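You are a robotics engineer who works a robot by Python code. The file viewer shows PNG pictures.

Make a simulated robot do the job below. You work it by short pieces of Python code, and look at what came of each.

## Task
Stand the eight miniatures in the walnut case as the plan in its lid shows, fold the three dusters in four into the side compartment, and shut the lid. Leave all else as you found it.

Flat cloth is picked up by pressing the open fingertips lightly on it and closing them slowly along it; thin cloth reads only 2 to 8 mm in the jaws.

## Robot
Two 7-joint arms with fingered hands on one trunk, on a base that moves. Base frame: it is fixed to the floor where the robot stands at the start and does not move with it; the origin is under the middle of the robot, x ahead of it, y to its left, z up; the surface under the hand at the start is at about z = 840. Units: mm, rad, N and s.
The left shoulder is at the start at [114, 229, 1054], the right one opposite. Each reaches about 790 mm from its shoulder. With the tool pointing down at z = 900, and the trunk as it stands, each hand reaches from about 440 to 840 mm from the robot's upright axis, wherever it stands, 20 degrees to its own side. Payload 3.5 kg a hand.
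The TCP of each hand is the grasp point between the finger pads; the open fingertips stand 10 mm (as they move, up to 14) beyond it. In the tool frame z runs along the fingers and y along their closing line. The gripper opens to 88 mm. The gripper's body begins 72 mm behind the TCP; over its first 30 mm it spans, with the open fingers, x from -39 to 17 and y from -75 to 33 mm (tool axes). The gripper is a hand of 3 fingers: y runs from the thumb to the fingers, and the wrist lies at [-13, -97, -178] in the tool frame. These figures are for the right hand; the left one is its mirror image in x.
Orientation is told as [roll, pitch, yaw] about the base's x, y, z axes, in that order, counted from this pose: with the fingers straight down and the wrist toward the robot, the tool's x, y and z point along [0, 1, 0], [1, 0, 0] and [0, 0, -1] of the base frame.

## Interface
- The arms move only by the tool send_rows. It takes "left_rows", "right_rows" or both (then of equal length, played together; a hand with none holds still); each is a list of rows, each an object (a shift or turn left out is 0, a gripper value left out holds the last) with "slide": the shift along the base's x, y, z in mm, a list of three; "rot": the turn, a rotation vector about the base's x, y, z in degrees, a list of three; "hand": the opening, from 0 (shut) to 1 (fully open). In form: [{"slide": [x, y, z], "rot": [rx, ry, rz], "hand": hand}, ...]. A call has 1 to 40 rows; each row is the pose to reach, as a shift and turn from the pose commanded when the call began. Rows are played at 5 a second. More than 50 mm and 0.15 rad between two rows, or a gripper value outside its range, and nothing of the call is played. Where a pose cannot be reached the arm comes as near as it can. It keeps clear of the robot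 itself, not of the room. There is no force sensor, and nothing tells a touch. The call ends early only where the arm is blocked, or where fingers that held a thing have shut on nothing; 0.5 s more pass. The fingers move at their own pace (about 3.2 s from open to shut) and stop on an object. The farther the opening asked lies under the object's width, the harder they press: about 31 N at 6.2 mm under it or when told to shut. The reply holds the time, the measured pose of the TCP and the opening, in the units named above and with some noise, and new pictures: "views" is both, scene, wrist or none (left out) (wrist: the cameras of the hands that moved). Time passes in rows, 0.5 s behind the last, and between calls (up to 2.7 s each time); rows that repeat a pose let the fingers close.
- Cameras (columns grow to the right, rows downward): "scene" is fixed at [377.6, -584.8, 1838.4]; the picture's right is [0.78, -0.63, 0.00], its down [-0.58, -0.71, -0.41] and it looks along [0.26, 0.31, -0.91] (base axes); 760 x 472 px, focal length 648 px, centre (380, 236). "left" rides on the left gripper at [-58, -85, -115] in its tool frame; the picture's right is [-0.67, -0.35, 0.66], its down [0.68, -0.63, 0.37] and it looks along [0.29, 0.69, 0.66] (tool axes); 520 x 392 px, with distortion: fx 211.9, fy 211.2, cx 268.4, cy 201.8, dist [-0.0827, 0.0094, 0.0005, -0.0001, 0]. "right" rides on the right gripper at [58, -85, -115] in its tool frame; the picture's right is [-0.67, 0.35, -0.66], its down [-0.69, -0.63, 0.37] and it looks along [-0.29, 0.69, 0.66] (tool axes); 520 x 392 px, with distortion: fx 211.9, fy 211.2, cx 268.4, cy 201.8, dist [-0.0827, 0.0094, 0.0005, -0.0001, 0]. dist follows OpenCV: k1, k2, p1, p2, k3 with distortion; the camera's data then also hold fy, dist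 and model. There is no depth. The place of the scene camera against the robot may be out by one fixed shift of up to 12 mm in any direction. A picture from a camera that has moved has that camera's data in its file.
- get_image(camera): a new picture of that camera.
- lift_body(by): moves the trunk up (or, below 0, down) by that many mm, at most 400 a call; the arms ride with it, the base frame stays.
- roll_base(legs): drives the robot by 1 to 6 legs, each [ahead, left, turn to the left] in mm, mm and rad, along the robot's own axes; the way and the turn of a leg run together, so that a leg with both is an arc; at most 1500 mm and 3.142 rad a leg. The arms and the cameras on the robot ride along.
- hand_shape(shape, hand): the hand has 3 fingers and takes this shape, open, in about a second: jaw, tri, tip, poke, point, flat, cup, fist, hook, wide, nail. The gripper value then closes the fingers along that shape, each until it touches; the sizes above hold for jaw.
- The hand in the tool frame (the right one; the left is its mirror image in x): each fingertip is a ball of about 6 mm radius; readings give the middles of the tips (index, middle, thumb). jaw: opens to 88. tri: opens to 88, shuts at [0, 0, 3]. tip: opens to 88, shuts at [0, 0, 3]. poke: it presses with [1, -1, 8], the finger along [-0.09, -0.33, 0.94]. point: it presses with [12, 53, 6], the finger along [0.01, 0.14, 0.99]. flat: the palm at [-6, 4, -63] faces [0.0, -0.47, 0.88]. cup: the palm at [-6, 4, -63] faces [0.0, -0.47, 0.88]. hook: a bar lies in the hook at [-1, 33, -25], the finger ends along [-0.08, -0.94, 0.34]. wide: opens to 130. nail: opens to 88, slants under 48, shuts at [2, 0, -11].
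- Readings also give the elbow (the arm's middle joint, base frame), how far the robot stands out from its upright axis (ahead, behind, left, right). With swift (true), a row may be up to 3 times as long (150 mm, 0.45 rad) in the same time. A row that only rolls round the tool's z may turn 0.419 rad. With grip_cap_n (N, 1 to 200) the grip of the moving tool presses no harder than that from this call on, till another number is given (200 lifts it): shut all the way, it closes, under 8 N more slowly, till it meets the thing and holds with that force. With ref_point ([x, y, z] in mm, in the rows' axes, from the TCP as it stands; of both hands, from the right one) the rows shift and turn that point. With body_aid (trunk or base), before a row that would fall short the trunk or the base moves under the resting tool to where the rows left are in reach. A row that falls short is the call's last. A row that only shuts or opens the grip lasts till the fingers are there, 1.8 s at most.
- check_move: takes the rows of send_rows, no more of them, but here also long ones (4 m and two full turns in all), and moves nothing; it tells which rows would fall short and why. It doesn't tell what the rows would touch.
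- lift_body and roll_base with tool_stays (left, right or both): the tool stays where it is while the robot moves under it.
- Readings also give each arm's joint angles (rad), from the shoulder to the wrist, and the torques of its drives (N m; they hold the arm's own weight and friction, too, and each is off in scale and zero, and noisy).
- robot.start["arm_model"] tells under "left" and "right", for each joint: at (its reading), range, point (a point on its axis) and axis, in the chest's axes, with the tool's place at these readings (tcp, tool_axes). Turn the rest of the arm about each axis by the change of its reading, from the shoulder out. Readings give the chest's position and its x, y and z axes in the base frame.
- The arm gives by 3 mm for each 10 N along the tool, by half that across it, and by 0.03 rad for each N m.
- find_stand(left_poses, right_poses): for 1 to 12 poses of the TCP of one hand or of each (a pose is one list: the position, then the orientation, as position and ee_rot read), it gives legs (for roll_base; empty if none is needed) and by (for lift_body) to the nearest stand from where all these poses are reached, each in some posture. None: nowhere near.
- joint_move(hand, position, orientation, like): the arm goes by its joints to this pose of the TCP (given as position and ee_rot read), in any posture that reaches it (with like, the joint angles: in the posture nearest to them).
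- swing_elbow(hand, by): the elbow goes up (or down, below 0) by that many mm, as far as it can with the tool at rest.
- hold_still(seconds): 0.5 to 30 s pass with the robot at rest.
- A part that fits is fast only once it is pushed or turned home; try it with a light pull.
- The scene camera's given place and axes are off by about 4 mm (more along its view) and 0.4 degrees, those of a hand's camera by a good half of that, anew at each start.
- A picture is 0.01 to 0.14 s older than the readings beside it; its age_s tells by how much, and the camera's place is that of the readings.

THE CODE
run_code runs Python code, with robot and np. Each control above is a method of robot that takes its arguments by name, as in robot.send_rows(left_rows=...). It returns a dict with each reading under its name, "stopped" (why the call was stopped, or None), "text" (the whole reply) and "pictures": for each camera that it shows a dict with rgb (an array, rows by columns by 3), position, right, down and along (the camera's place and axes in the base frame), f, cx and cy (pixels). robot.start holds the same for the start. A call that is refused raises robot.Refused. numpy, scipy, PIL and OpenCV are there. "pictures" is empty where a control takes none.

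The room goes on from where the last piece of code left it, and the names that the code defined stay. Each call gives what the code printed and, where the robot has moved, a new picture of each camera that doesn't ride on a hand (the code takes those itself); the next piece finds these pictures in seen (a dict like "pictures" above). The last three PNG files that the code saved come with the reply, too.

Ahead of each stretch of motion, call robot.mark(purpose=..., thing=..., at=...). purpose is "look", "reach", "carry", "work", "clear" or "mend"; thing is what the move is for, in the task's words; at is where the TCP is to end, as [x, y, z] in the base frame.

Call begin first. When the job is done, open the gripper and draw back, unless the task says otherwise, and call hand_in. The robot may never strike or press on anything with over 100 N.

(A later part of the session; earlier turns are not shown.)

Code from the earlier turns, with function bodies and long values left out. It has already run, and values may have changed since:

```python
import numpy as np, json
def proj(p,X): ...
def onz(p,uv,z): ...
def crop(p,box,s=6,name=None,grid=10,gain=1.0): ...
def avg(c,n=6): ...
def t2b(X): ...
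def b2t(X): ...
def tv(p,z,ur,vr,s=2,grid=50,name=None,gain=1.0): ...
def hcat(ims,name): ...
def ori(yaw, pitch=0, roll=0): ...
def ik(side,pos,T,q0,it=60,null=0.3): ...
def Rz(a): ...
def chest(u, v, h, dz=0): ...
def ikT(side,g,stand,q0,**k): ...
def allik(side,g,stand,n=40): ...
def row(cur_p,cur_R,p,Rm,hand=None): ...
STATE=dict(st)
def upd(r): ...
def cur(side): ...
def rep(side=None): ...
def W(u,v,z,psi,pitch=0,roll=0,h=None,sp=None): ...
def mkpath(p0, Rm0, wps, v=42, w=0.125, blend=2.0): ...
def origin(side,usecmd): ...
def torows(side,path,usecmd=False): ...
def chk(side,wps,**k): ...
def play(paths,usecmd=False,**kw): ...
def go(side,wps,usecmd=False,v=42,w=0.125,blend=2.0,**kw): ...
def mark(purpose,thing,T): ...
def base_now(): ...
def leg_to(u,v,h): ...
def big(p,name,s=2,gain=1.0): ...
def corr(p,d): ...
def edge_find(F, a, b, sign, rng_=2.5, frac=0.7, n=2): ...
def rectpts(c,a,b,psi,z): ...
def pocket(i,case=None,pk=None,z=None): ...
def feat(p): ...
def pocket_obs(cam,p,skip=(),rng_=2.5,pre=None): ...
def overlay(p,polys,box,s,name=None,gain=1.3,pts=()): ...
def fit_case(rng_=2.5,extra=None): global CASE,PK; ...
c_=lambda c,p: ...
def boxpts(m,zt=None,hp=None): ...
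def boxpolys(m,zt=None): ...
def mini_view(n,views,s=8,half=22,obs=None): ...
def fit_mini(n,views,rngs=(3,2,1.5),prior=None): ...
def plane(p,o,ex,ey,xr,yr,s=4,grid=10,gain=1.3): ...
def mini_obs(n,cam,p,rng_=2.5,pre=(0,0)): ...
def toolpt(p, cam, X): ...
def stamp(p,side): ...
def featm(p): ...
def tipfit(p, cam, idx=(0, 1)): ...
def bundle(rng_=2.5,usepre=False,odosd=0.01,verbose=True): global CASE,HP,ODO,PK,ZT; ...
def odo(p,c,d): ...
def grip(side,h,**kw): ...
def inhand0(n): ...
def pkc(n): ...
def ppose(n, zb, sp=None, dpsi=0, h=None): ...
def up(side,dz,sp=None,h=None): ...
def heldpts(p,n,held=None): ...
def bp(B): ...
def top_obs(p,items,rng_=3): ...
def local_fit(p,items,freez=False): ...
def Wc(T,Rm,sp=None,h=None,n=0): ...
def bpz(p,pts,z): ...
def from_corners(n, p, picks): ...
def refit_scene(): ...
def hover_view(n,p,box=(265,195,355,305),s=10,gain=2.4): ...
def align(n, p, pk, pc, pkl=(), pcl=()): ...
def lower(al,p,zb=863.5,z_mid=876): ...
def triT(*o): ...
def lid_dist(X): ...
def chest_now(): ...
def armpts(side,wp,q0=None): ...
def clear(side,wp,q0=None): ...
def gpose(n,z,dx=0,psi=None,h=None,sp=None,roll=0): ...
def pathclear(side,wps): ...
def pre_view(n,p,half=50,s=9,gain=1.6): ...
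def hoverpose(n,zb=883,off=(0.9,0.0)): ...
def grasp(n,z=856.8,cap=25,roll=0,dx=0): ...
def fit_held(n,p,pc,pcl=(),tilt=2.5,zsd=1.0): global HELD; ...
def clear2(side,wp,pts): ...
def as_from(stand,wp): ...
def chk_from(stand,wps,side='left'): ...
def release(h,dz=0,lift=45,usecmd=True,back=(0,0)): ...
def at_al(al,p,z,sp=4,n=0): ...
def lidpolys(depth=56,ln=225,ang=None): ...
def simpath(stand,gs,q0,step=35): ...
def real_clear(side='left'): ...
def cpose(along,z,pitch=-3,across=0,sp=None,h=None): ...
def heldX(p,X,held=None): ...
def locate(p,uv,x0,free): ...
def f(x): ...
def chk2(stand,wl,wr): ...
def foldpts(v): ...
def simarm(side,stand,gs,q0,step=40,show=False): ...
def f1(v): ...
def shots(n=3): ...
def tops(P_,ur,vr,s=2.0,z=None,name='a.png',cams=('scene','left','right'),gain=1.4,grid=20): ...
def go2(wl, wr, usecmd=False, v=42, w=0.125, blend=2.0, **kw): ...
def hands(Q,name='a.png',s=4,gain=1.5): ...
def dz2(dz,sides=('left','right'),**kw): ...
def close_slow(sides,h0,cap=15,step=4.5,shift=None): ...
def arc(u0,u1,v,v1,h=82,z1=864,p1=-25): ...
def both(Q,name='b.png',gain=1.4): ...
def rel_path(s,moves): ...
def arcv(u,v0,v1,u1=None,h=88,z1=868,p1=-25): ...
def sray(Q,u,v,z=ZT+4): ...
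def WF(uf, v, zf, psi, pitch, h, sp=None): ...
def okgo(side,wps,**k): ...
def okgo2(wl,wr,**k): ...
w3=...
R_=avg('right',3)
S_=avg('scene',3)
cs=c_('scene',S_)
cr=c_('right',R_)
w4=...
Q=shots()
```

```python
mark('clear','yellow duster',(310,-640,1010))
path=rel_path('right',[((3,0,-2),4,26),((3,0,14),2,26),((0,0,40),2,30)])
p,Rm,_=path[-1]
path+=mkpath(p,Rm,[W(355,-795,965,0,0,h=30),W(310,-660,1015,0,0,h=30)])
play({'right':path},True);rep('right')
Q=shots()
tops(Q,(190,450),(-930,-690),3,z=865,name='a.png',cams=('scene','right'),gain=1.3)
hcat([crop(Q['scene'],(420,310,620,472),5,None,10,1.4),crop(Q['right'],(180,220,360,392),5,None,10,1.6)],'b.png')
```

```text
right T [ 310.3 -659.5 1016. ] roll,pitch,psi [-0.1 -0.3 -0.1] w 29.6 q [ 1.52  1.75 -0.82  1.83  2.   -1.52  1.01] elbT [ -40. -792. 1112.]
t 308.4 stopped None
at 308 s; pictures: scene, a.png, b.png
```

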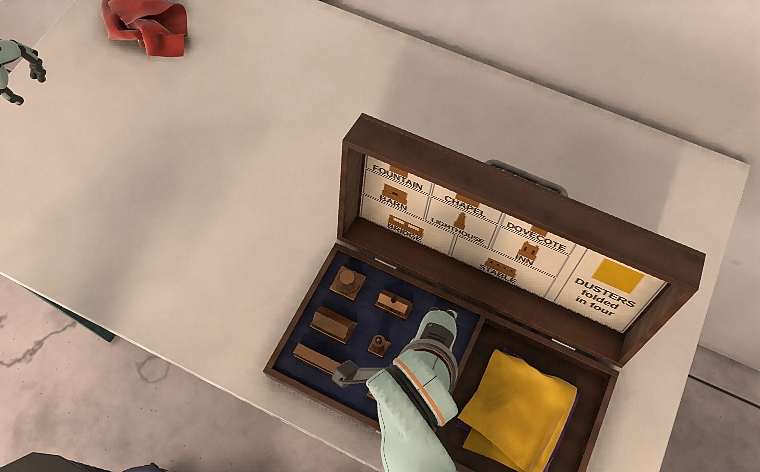

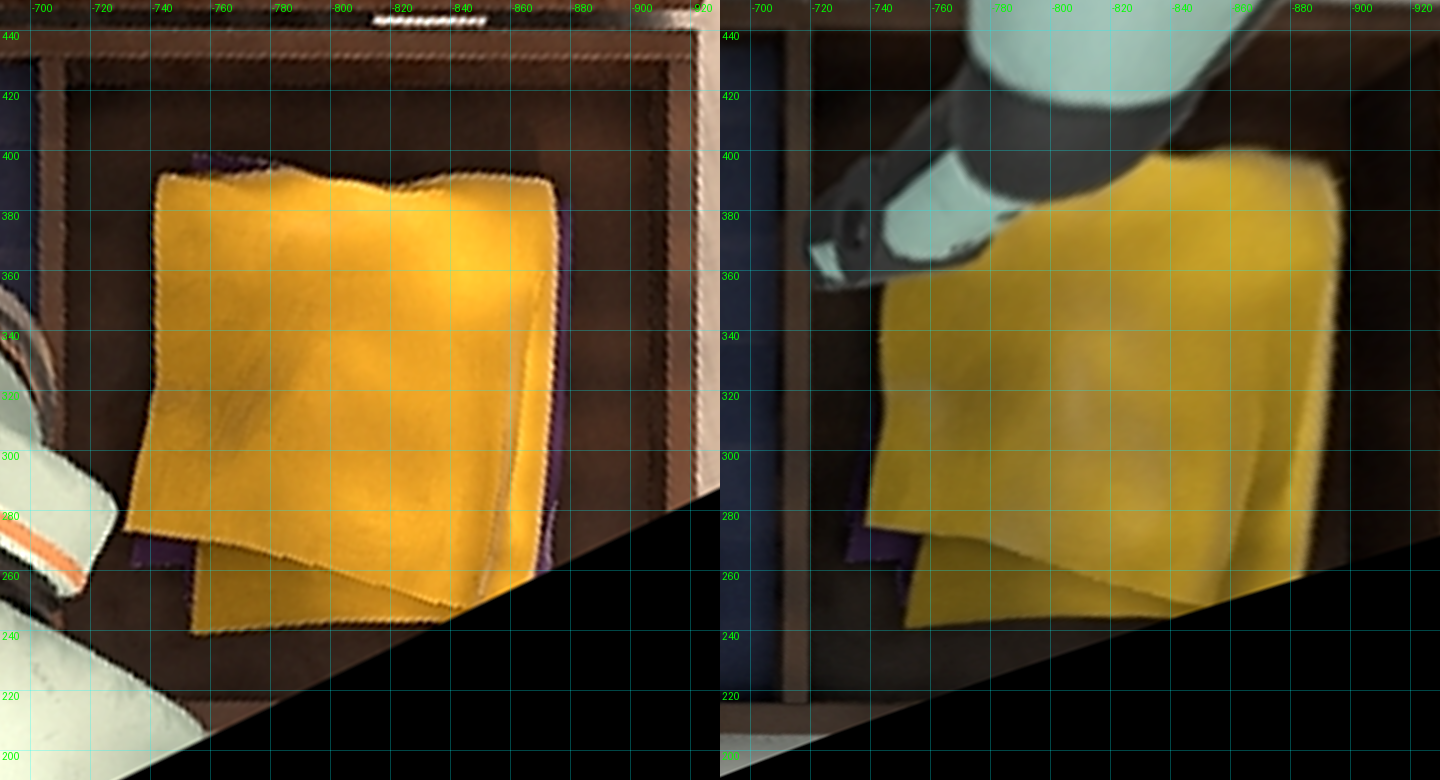

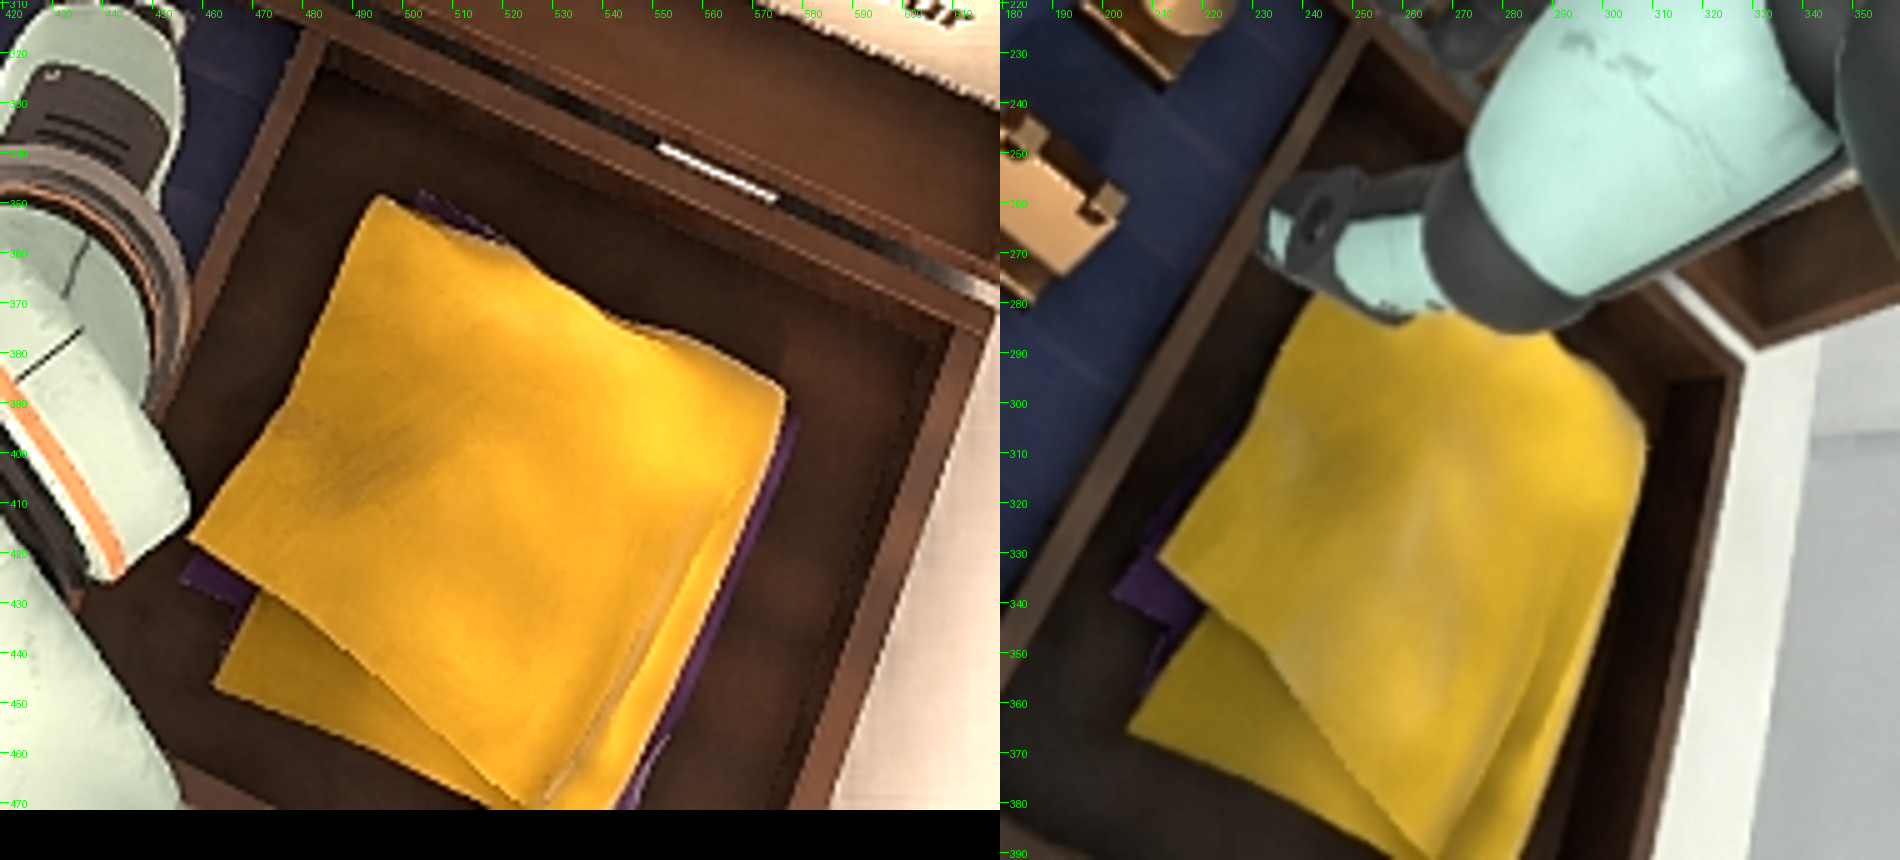

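```python
print(triT(('scene',Q['scene'],(457.5,417)),('right',Q['right'],(211.5,330.5))),triT(('scene',Q['scene'],(463,447)),('right',Q['right'],(205,365.5))),triT(('scene',Q['scene'],(477.5,389.5)),('right',Q['right'],(230.5,303))))
def camfor(side,wp):
    p=dict(Q[side]);Rt=cur(side)[1];pt=cur(side)[0];D=wp['R']@Rt.T
    p['position']=wp['p']+D@(np.array(p['position'])-pt)
    for k in('right','down','along'):p[k]=D@np.array(p[k])
    return p
for g in ((250,-700,950,-50,-35),(250,-700,950,-70,-35),(260,-690,955,-40,-30),(270,-660,960,-30,-30,-20),(280,-640,965,0,-10,-35),(280,-640,965,0,-10,35)):
    w=W(*g);cp=camfor('right',w)
    print(g,chk2(None,None,[w])[:110],b2t(cp['position']).round(),[np.round(proj(cp,t2b(x))).tolist() for x in((240,-750,862),(315,-742,865),(392,-742,870))])
```

```text
(array([ 272.1, -731.2,  879.7]), [0.6, 0.8]) (array([ 240.8, -755.9,  857.1]), [0.5, 0.6]) (array([ 319.1, -743.3,  868.1]), [2.4, 2.7])
(250, -700, 950, -50, -35) ok [ 208. -558.  996.] [[221.0, 307.0], [185.0, 245.0], [162.0, 193.0]]
(250, -700, 950, -70, -35) right hand would fall short: row 1 (row 1: joint 7 at its end (1 is at the shoulder); short by 13.0 mm and 0.1 [ 259. -553.  996.] [[213.0, 292.0], [163.0, 236.0], [122.0, 177.0]]
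(260, -690, 955, -40, -30) ok [ 198. -561. 1012.] [[233.0, 319.0], [207.0, 255.0], [192.0, 204.0]]
(270, -660, 960, -30, -30, -20) ok [ 216. -519.  994.] [[214.0, 322.0], [201.0, 256.0], [196.0, 203.0]]
(280, -640, 965, 0, -10, -35) ok [ 186. -525. 1010.] [[180.0, 334.0], [206.0, 270.0], [229.0, 227.0]]
(280, -640, 965, 0, -10, 35) ok [ 174. -657. 1077.] [[341.0, 403.0], [340.0, 318.0], [345.0, 264.0]]
at 308 s; pictures: scene
```

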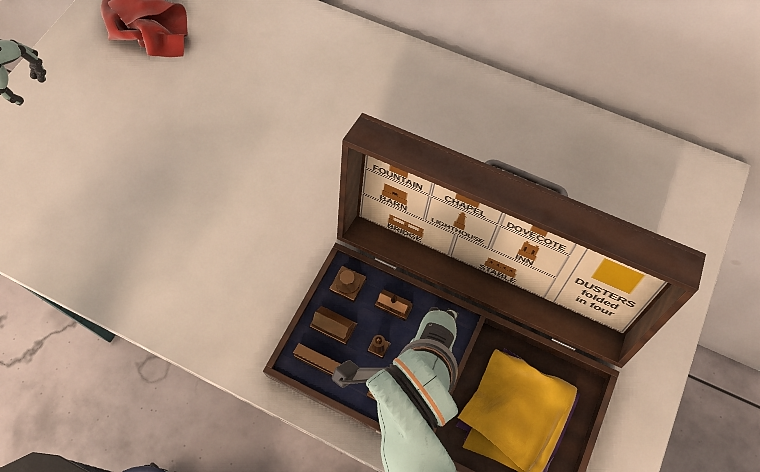

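```python
mark('look','yellow duster',(255,-700,955))
okgo('right',[W(285,-680,990,-25,-16,h=30),W(255,-700,955,-55,-35,h=30)],usecmd=True)
R_=avg('right',5);S_=avg('scene',3)
crop(R_,(110,150,330,392),5,'a.png',10,1.9)
```

```text
right T [ 255.3 -699.4  955.4] roll,pitch,psi [  0.1 -35.1 -54.9] w 29.6 q [ 1.4   1.69 -1.05  2.4   1.55 -2.55  2.9 ] elbT [ -25. -794. 1087.]
t 311.7 stopped None
at 312 s; pictures: scene, a.png
```

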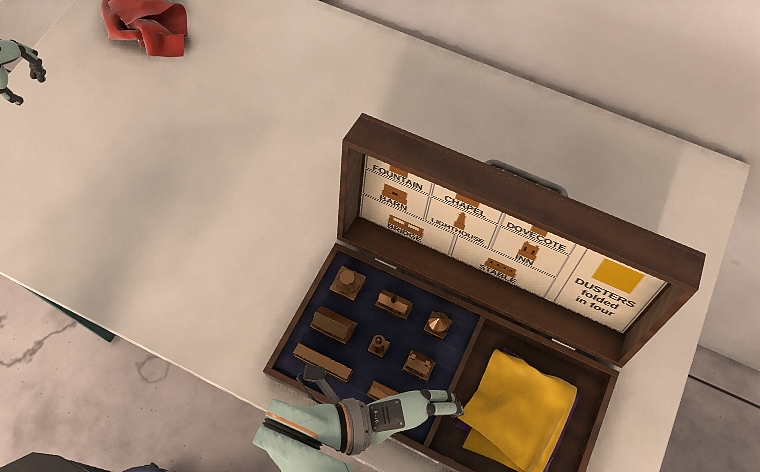

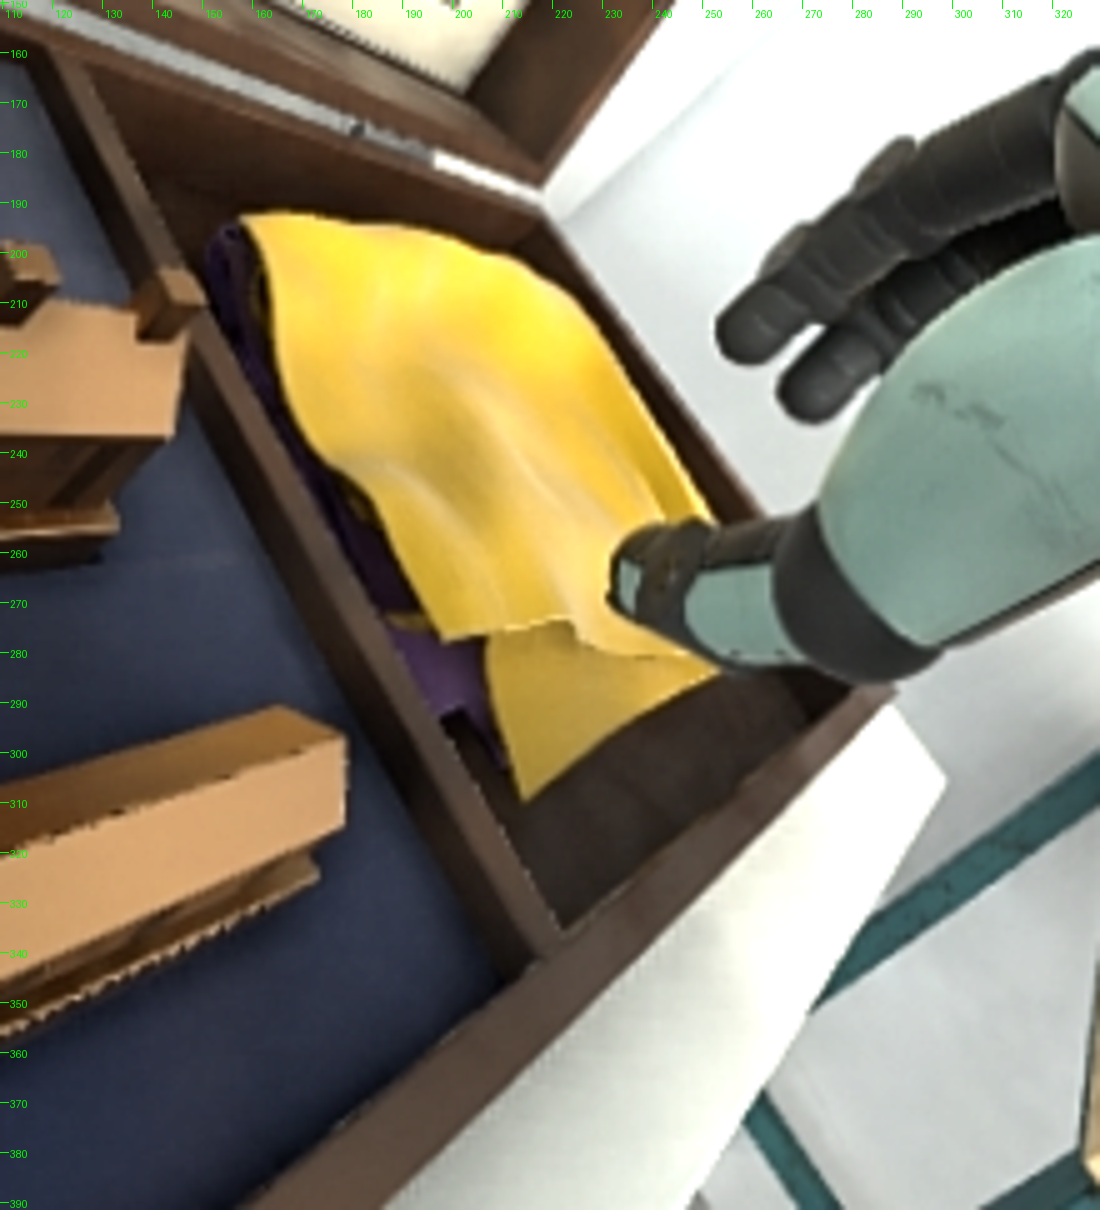

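```python
R_=avg('right',8)
q=dict(R_);q['rgb']=(np.clip(np.array(R_['rgb'],float)/255,0,1)**0.5*255).astype(np.uint8)
crop(q,(145,185,235,315),9,'a.png',10,1.25)
cr=c_('right',R_)
for z in (855,858,862):print(z,b2t(onz(cr,(186,273),z)).round(),b2t(onz(cr,(196,274),z)).round(),b2t(onz(cr,(214.5,310),z)).round(),b2t(onz(cr,(183,253),z)).round())
print(triT(('scene',S_,(457.5,417)),('right',R_,(198,277.5))),triT(('scene',S_,(463,447)),('right',R_,(214.5,310))),triT(('scene',S_,(496,348.5)),('right',R_,(157.5,193))))
```

```text
855 [ 287. -748.  855.] [ 283. -762.  855.] [ 238. -757.  855.] [ 313. -761.  855.]
858 [ 286. -744.  858.] [ 282. -758.  858.] [ 238. -753.  858.] [ 311. -757.  858.]
862 [ 284. -739.  862.] [ 280. -752.  862.] [ 238. -748.  862.] [ 308. -751.  862.]
(array([ 270.9, -731.4,  876.6]), [0.6, 0.9]) (array([ 239.3, -755.8,  856.1]), [0.7, 1.0]) (array([ 387.7, -744.4,  876.6]), [0.8, 1.0])
at 312 s; pictures: a.png
```

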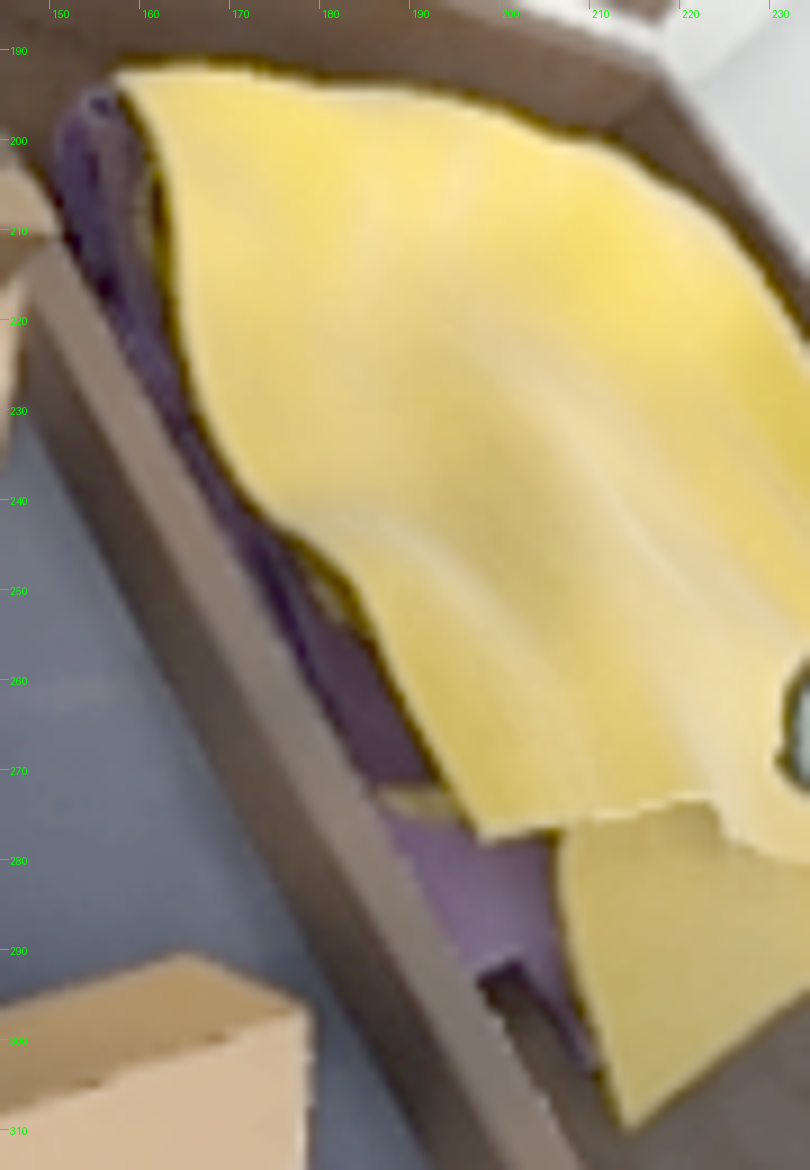

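```python
def WT(ut,v,zt,psi,pitch,h,sp=None,roll=0):
    # way point given by the place of the thumb ball's middle
    Rm=ori(psi+25,pitch,roll);p=t2b([ut,v,zt])-Rm@np.array([0,-(h/2+6.9),3.])
    return dict(p=p,R=Rm,h=h,sp=sp)
wa=[W(262,-735,945,-20,-33,h=24),WT(256,-750,905,0,-32,24)]
wb=[WT(256,-750,869.5,0,-32,24,10),WT(282,-750,869.5,0,-32,24,8)]
wc=[W(290,-750,920,0,-32),W(300,-770,1050,0,-35),W(300,-780,1200,0,-45),W(310,-760,1320,0,-60),W(330,-500,1330,10,-60),W(380,-250,1300,20,-55)]
print(chk2(None,None,wa+wb+wc))
pathclear('right',wa+wb+wc)
for u_ in (-745,-755,-770):
    pass
tv(c_('scene',S_),877,(220,330),(-810,-700),6,10,'a.png',1.2)
```

```text
ok
lid room {'cam': 224, 'palm': 177, 'knuck': 133, 'tip': 112, 'wrist': 265, 'j6': 281, 'fore0.3': 336, 'fore0.7': 391, 'fore1.0': 435} ik err 269.8 margin 0.01
at 312 s; pictures: scene, a.png
```

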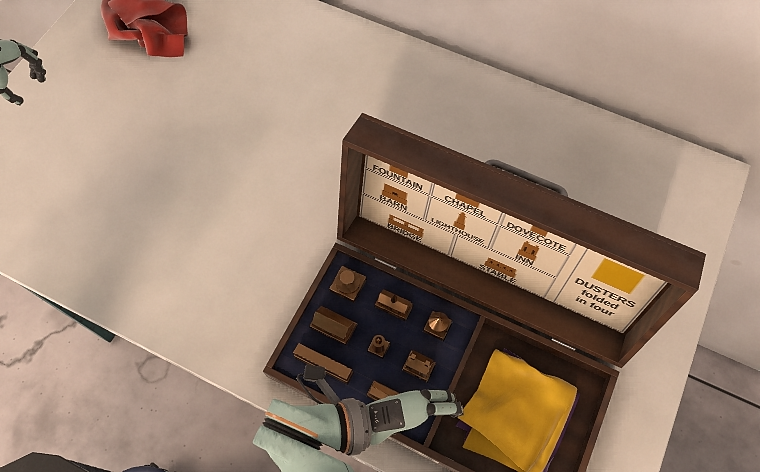

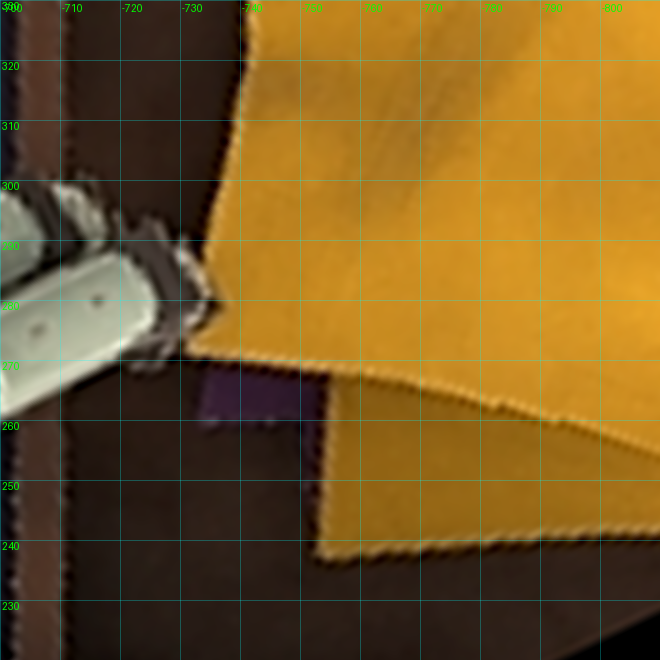

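```python
mark('mend','yellow duster',(278,-750,875))
wa=[W(262,-735,945,-20,-33,h=24),WT(255,-749,905,0,-32,24),WT(255,-749,869.5,0,-32,24,10)]
okgo('right',wa,usecmd=True)
Q=shots()
hcat([crop(Q['right'],(170,170,330,330),6,None,10,1.6),crop(Q['scene'],(420,350,560,472),6,None,10,1.3)],'a.png');print(STATE['right_fingertips'])
```

```text
right T [ 269.8 -749.2  882.2] roll,pitch,psi [ -0.  -32.2  -0.2] w 23.1 q [ 1.44  2.15 -1.65  2.15 -0.42 -0.37  2.43] elbT [-152. -797. 1134.]
t 315.0 stopped None
[[5.0, 18.1, 4.6], [-10.0, 18.4, 3.1], [-0.1, -19.1, 3.4]]
at 315 s; pictures: scene, a.png
```

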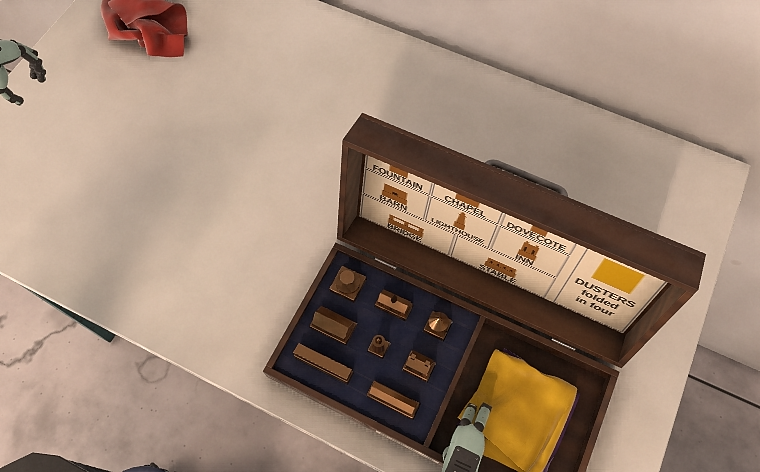

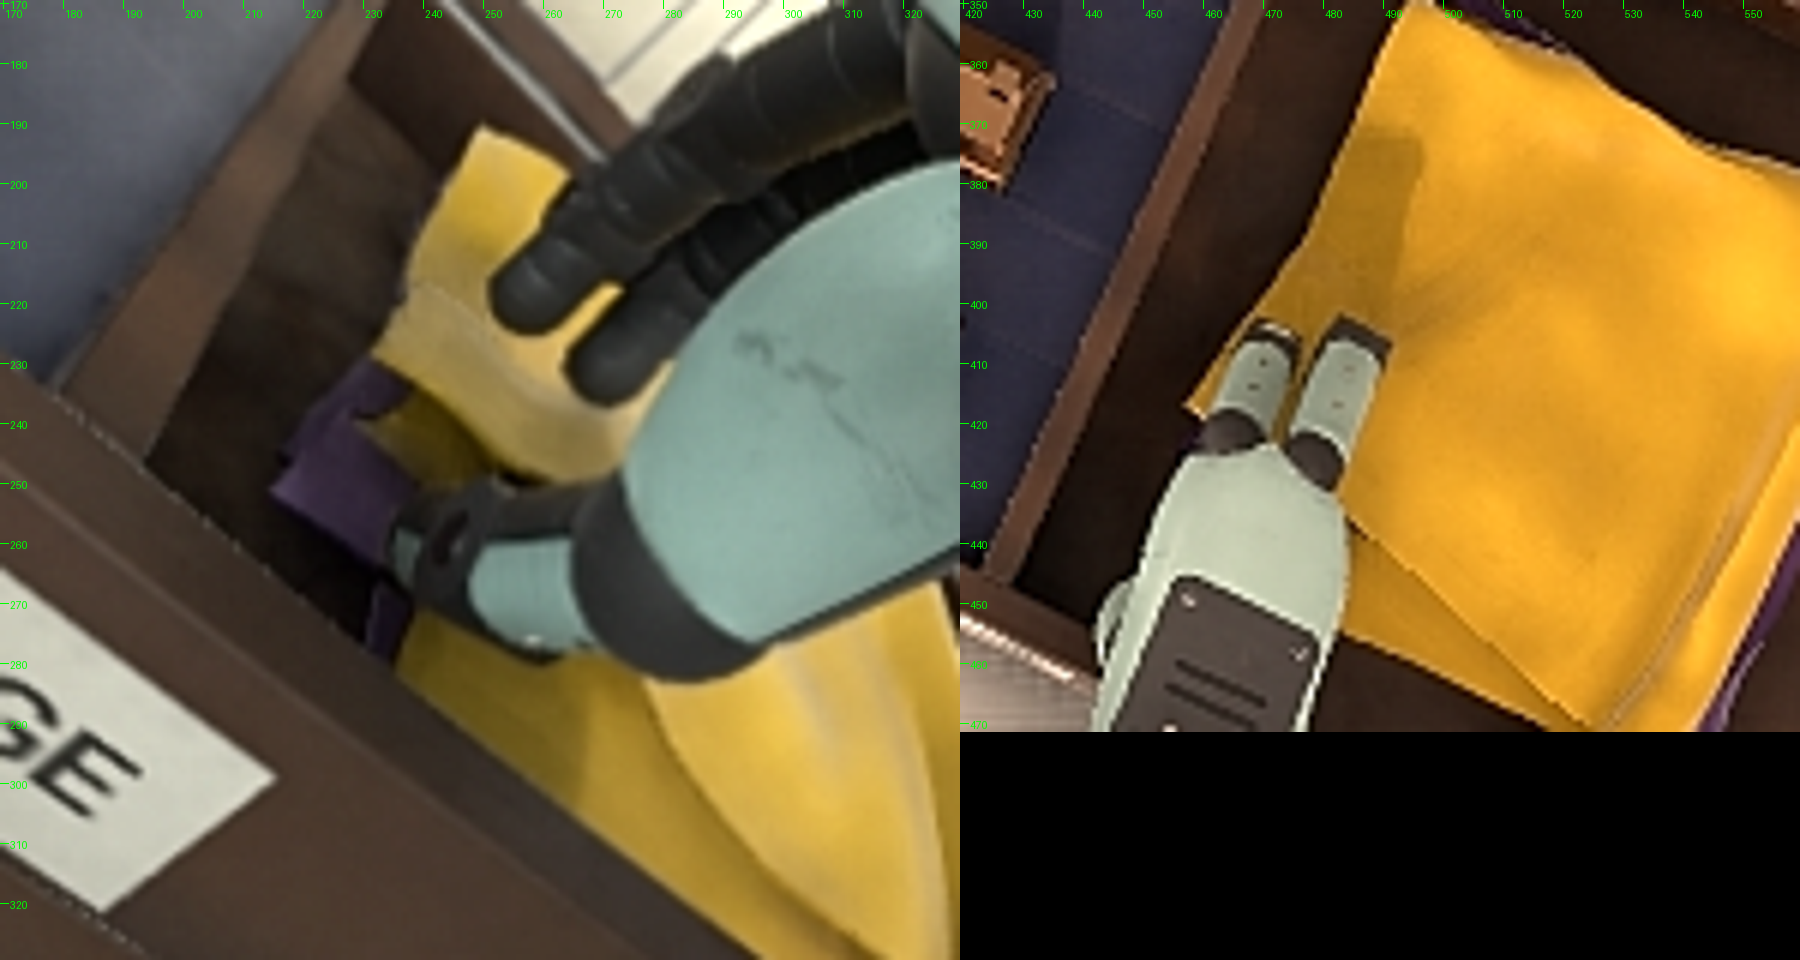

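```python
okgo('right',[WT(281,-749,870,0,-32,24,8)],usecmd=True,blend=1)
Qa=shots()
path=[]
for h in (19,14,9,0,0):
    w=WT(281,-749,870.5,0,-32,max(h,2));path.append((w['p'],w['R'],h if h>12 else 0))
play({'right':path},True,grip_cap_n=12);rep('right');print(STATE['right_fingertips'])
Q=shots()
hcat([crop(Qa['right'],(170,170,330,330),6,None,10,1.6),crop(Q['right'],(170,170,330,330),6,None,10,1.6)],'a.png')
```

```text
right T [ 296.  -749.1  883. ] roll,pitch,psi [ -0.  -32.2  -0.2] w 23.1 q [ 1.4   2.08 -1.58  2.08 -0.31 -0.36  2.34] elbT [-131. -801. 1128.]
t 316.2 stopped None
right T [ 286.6 -749.1  877.5] roll,pitch,psi [ -0.  -32.2  -0.2] w 10.5 q [ 1.42  2.09 -1.62  2.1  -0.38 -0.38  2.41] elbT [-136. -801. 1129.]
t 317.7 stopped None
[[4.8, 7.8, 1.5], [-9.3, 9.7, 2.5], [0.6, -3.4, -0.3]]
at 318 s; pictures: scene, a.png
```

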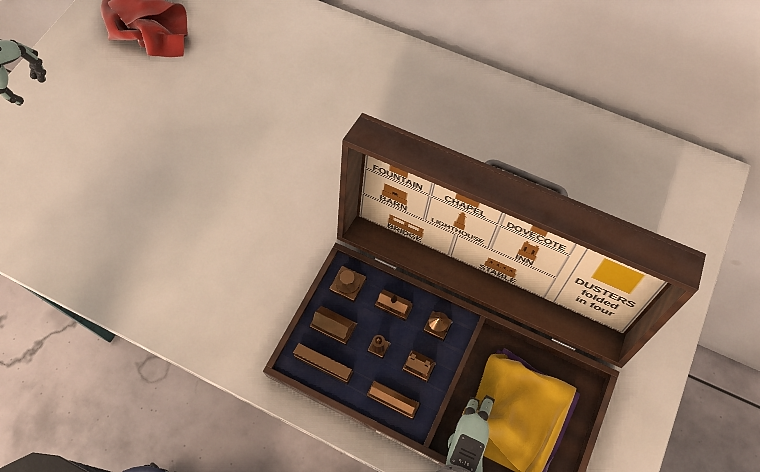

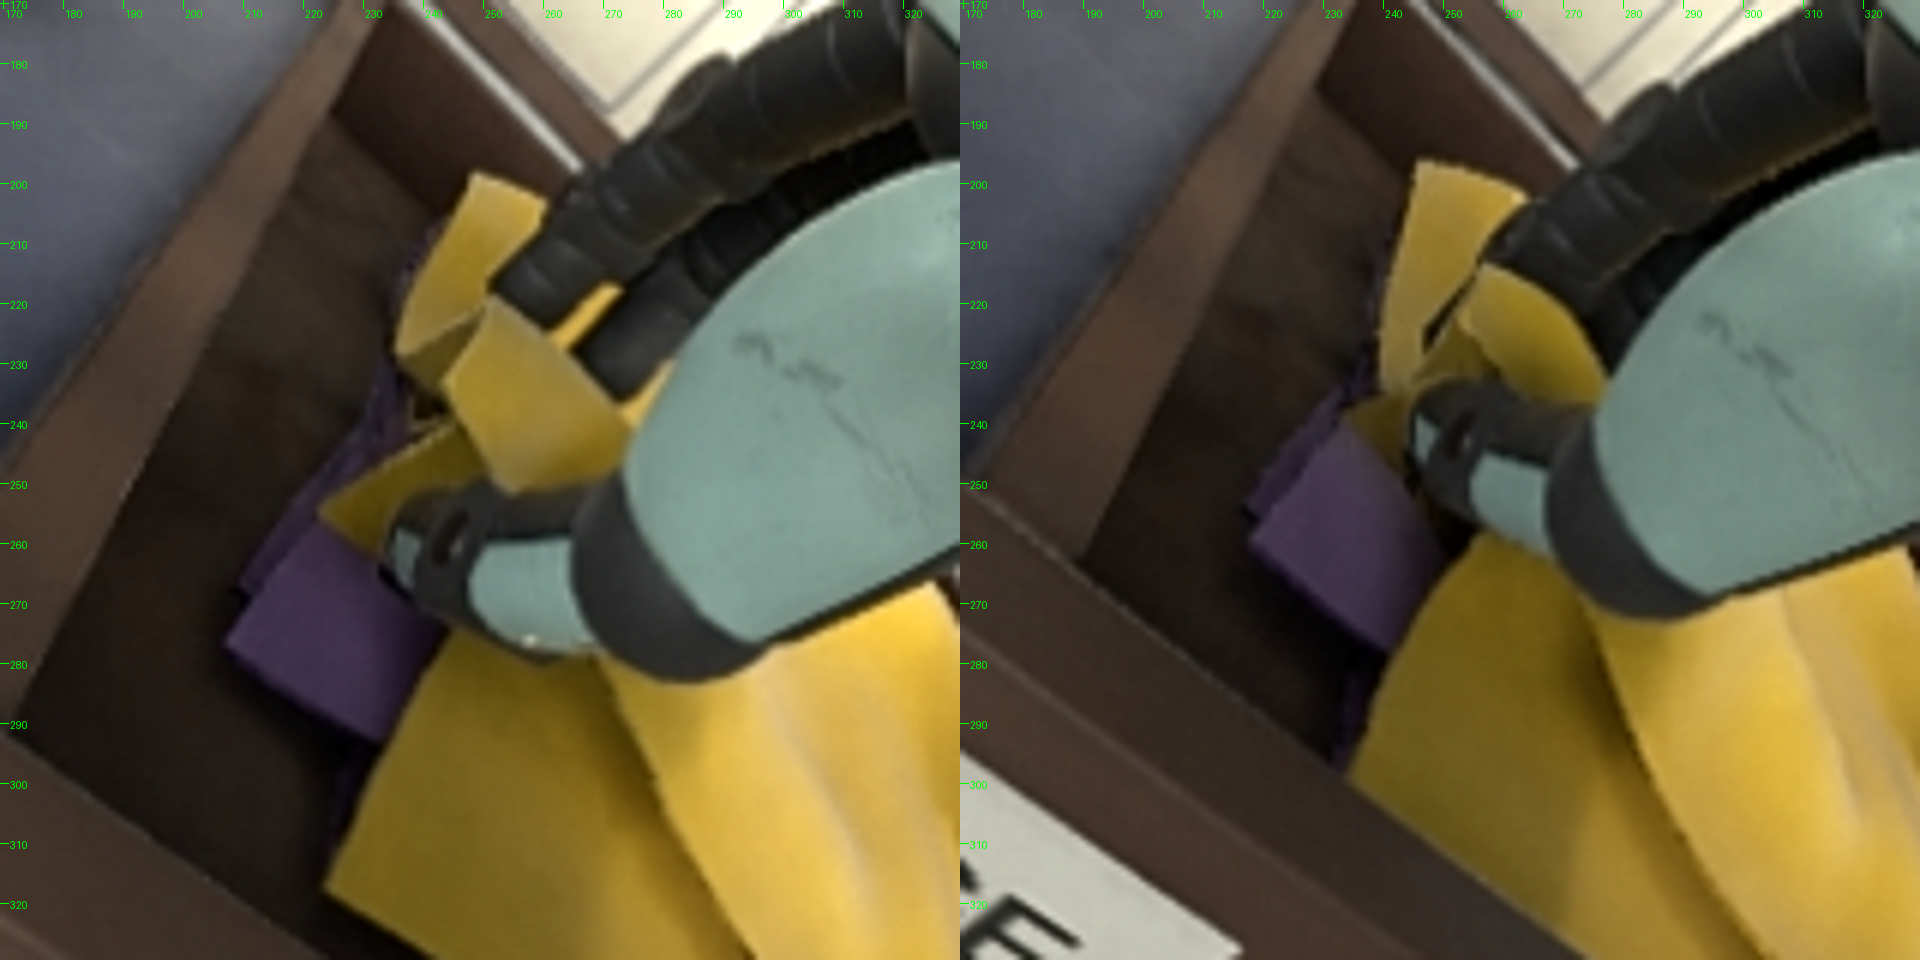

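```python
wc=[W(290,-755,905,0,-32,sp=14),W(310,-795,980,0,-32,sp=25),W(315,-808,1060,0,-35,sp=28)]
wd=[W(315,-808,1200,0,-45),W(310,-790,1320,0,-60),W(330,-500,1330,10,-60),W(380,-250,1300,20,-55)]
print(chk2(None,None,wc+wd))
okgo('right',wc,usecmd=True)
Q=shots()
hcat([big(Q['right'],None,2,1.4),crop(Q['scene'],(420,310,620,472),4,None,10,1.3)],'a.png');print(STATE['right_fingertips'])
```

```text
ok
right T [ 316.3 -808.1 1060.9] roll,pitch,psi [ -0.1 -35.4   0.1] w 5.1 q [ 0.81  2.31 -0.78  1.74  0.08  0.17  2.02] elbT [-147. -760. 1202.]
t 320.4 stopped None
[[6.0, 8.5, 3.0], [-9.1, 8.3, 3.2], [1.2, -4.5, 1.2]]
at 321 s; pictures: scene, a.png
```

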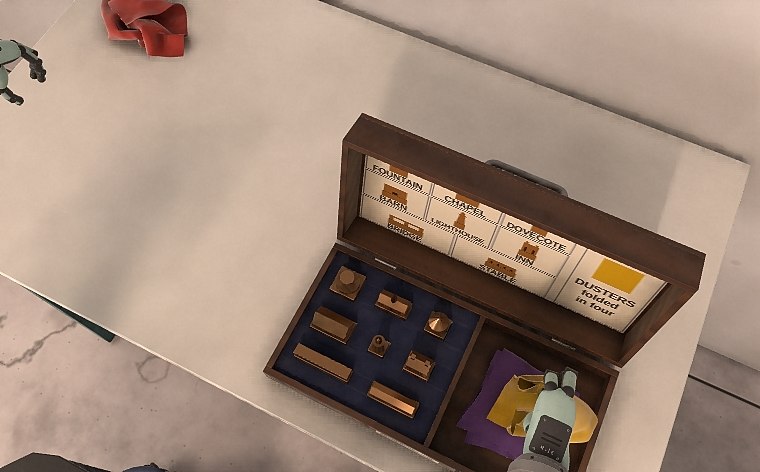

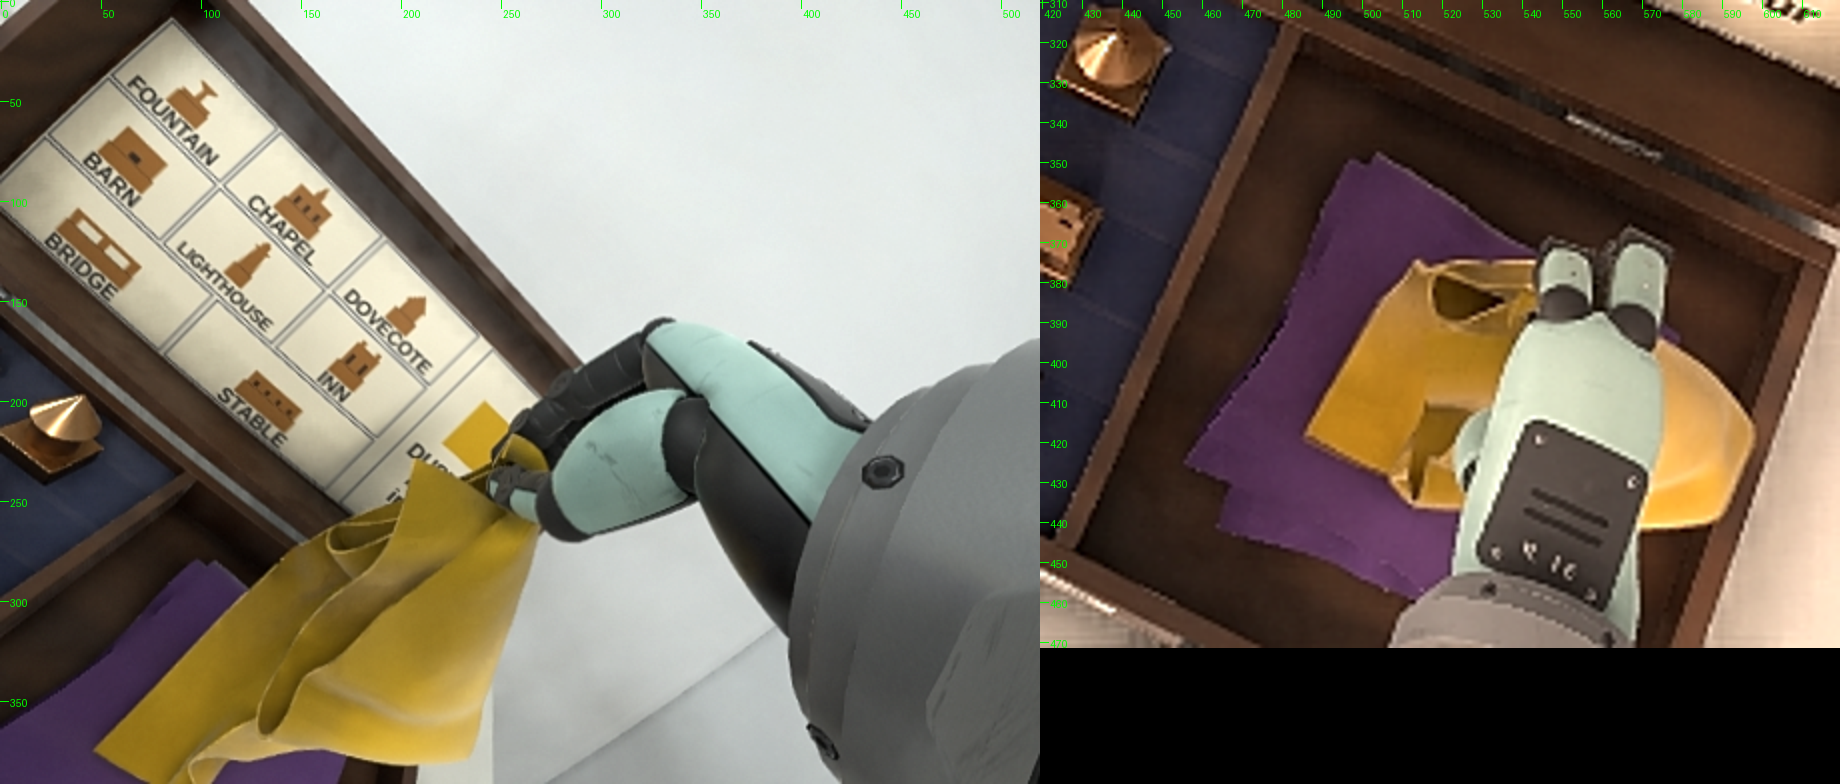

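```python
R_=avg('right',5);S_=avg('scene',4)
crop(R_,(140,200,290,330),9,'a.png',10,1.7)
crop(R_,(30,250,290,392),6,'b.png',10,1.6)
print(triT(('right',R_,(48,374)),('scene',S_,(486,418))))
crop(S_,(475,360,610,450),10,'c.png',10,1.2)
```

```text
(array([ 289.7, -770.3,  870. ]), [1.6, 0.9])
at 321 s; pictures: a.png, b.png, c.png
```

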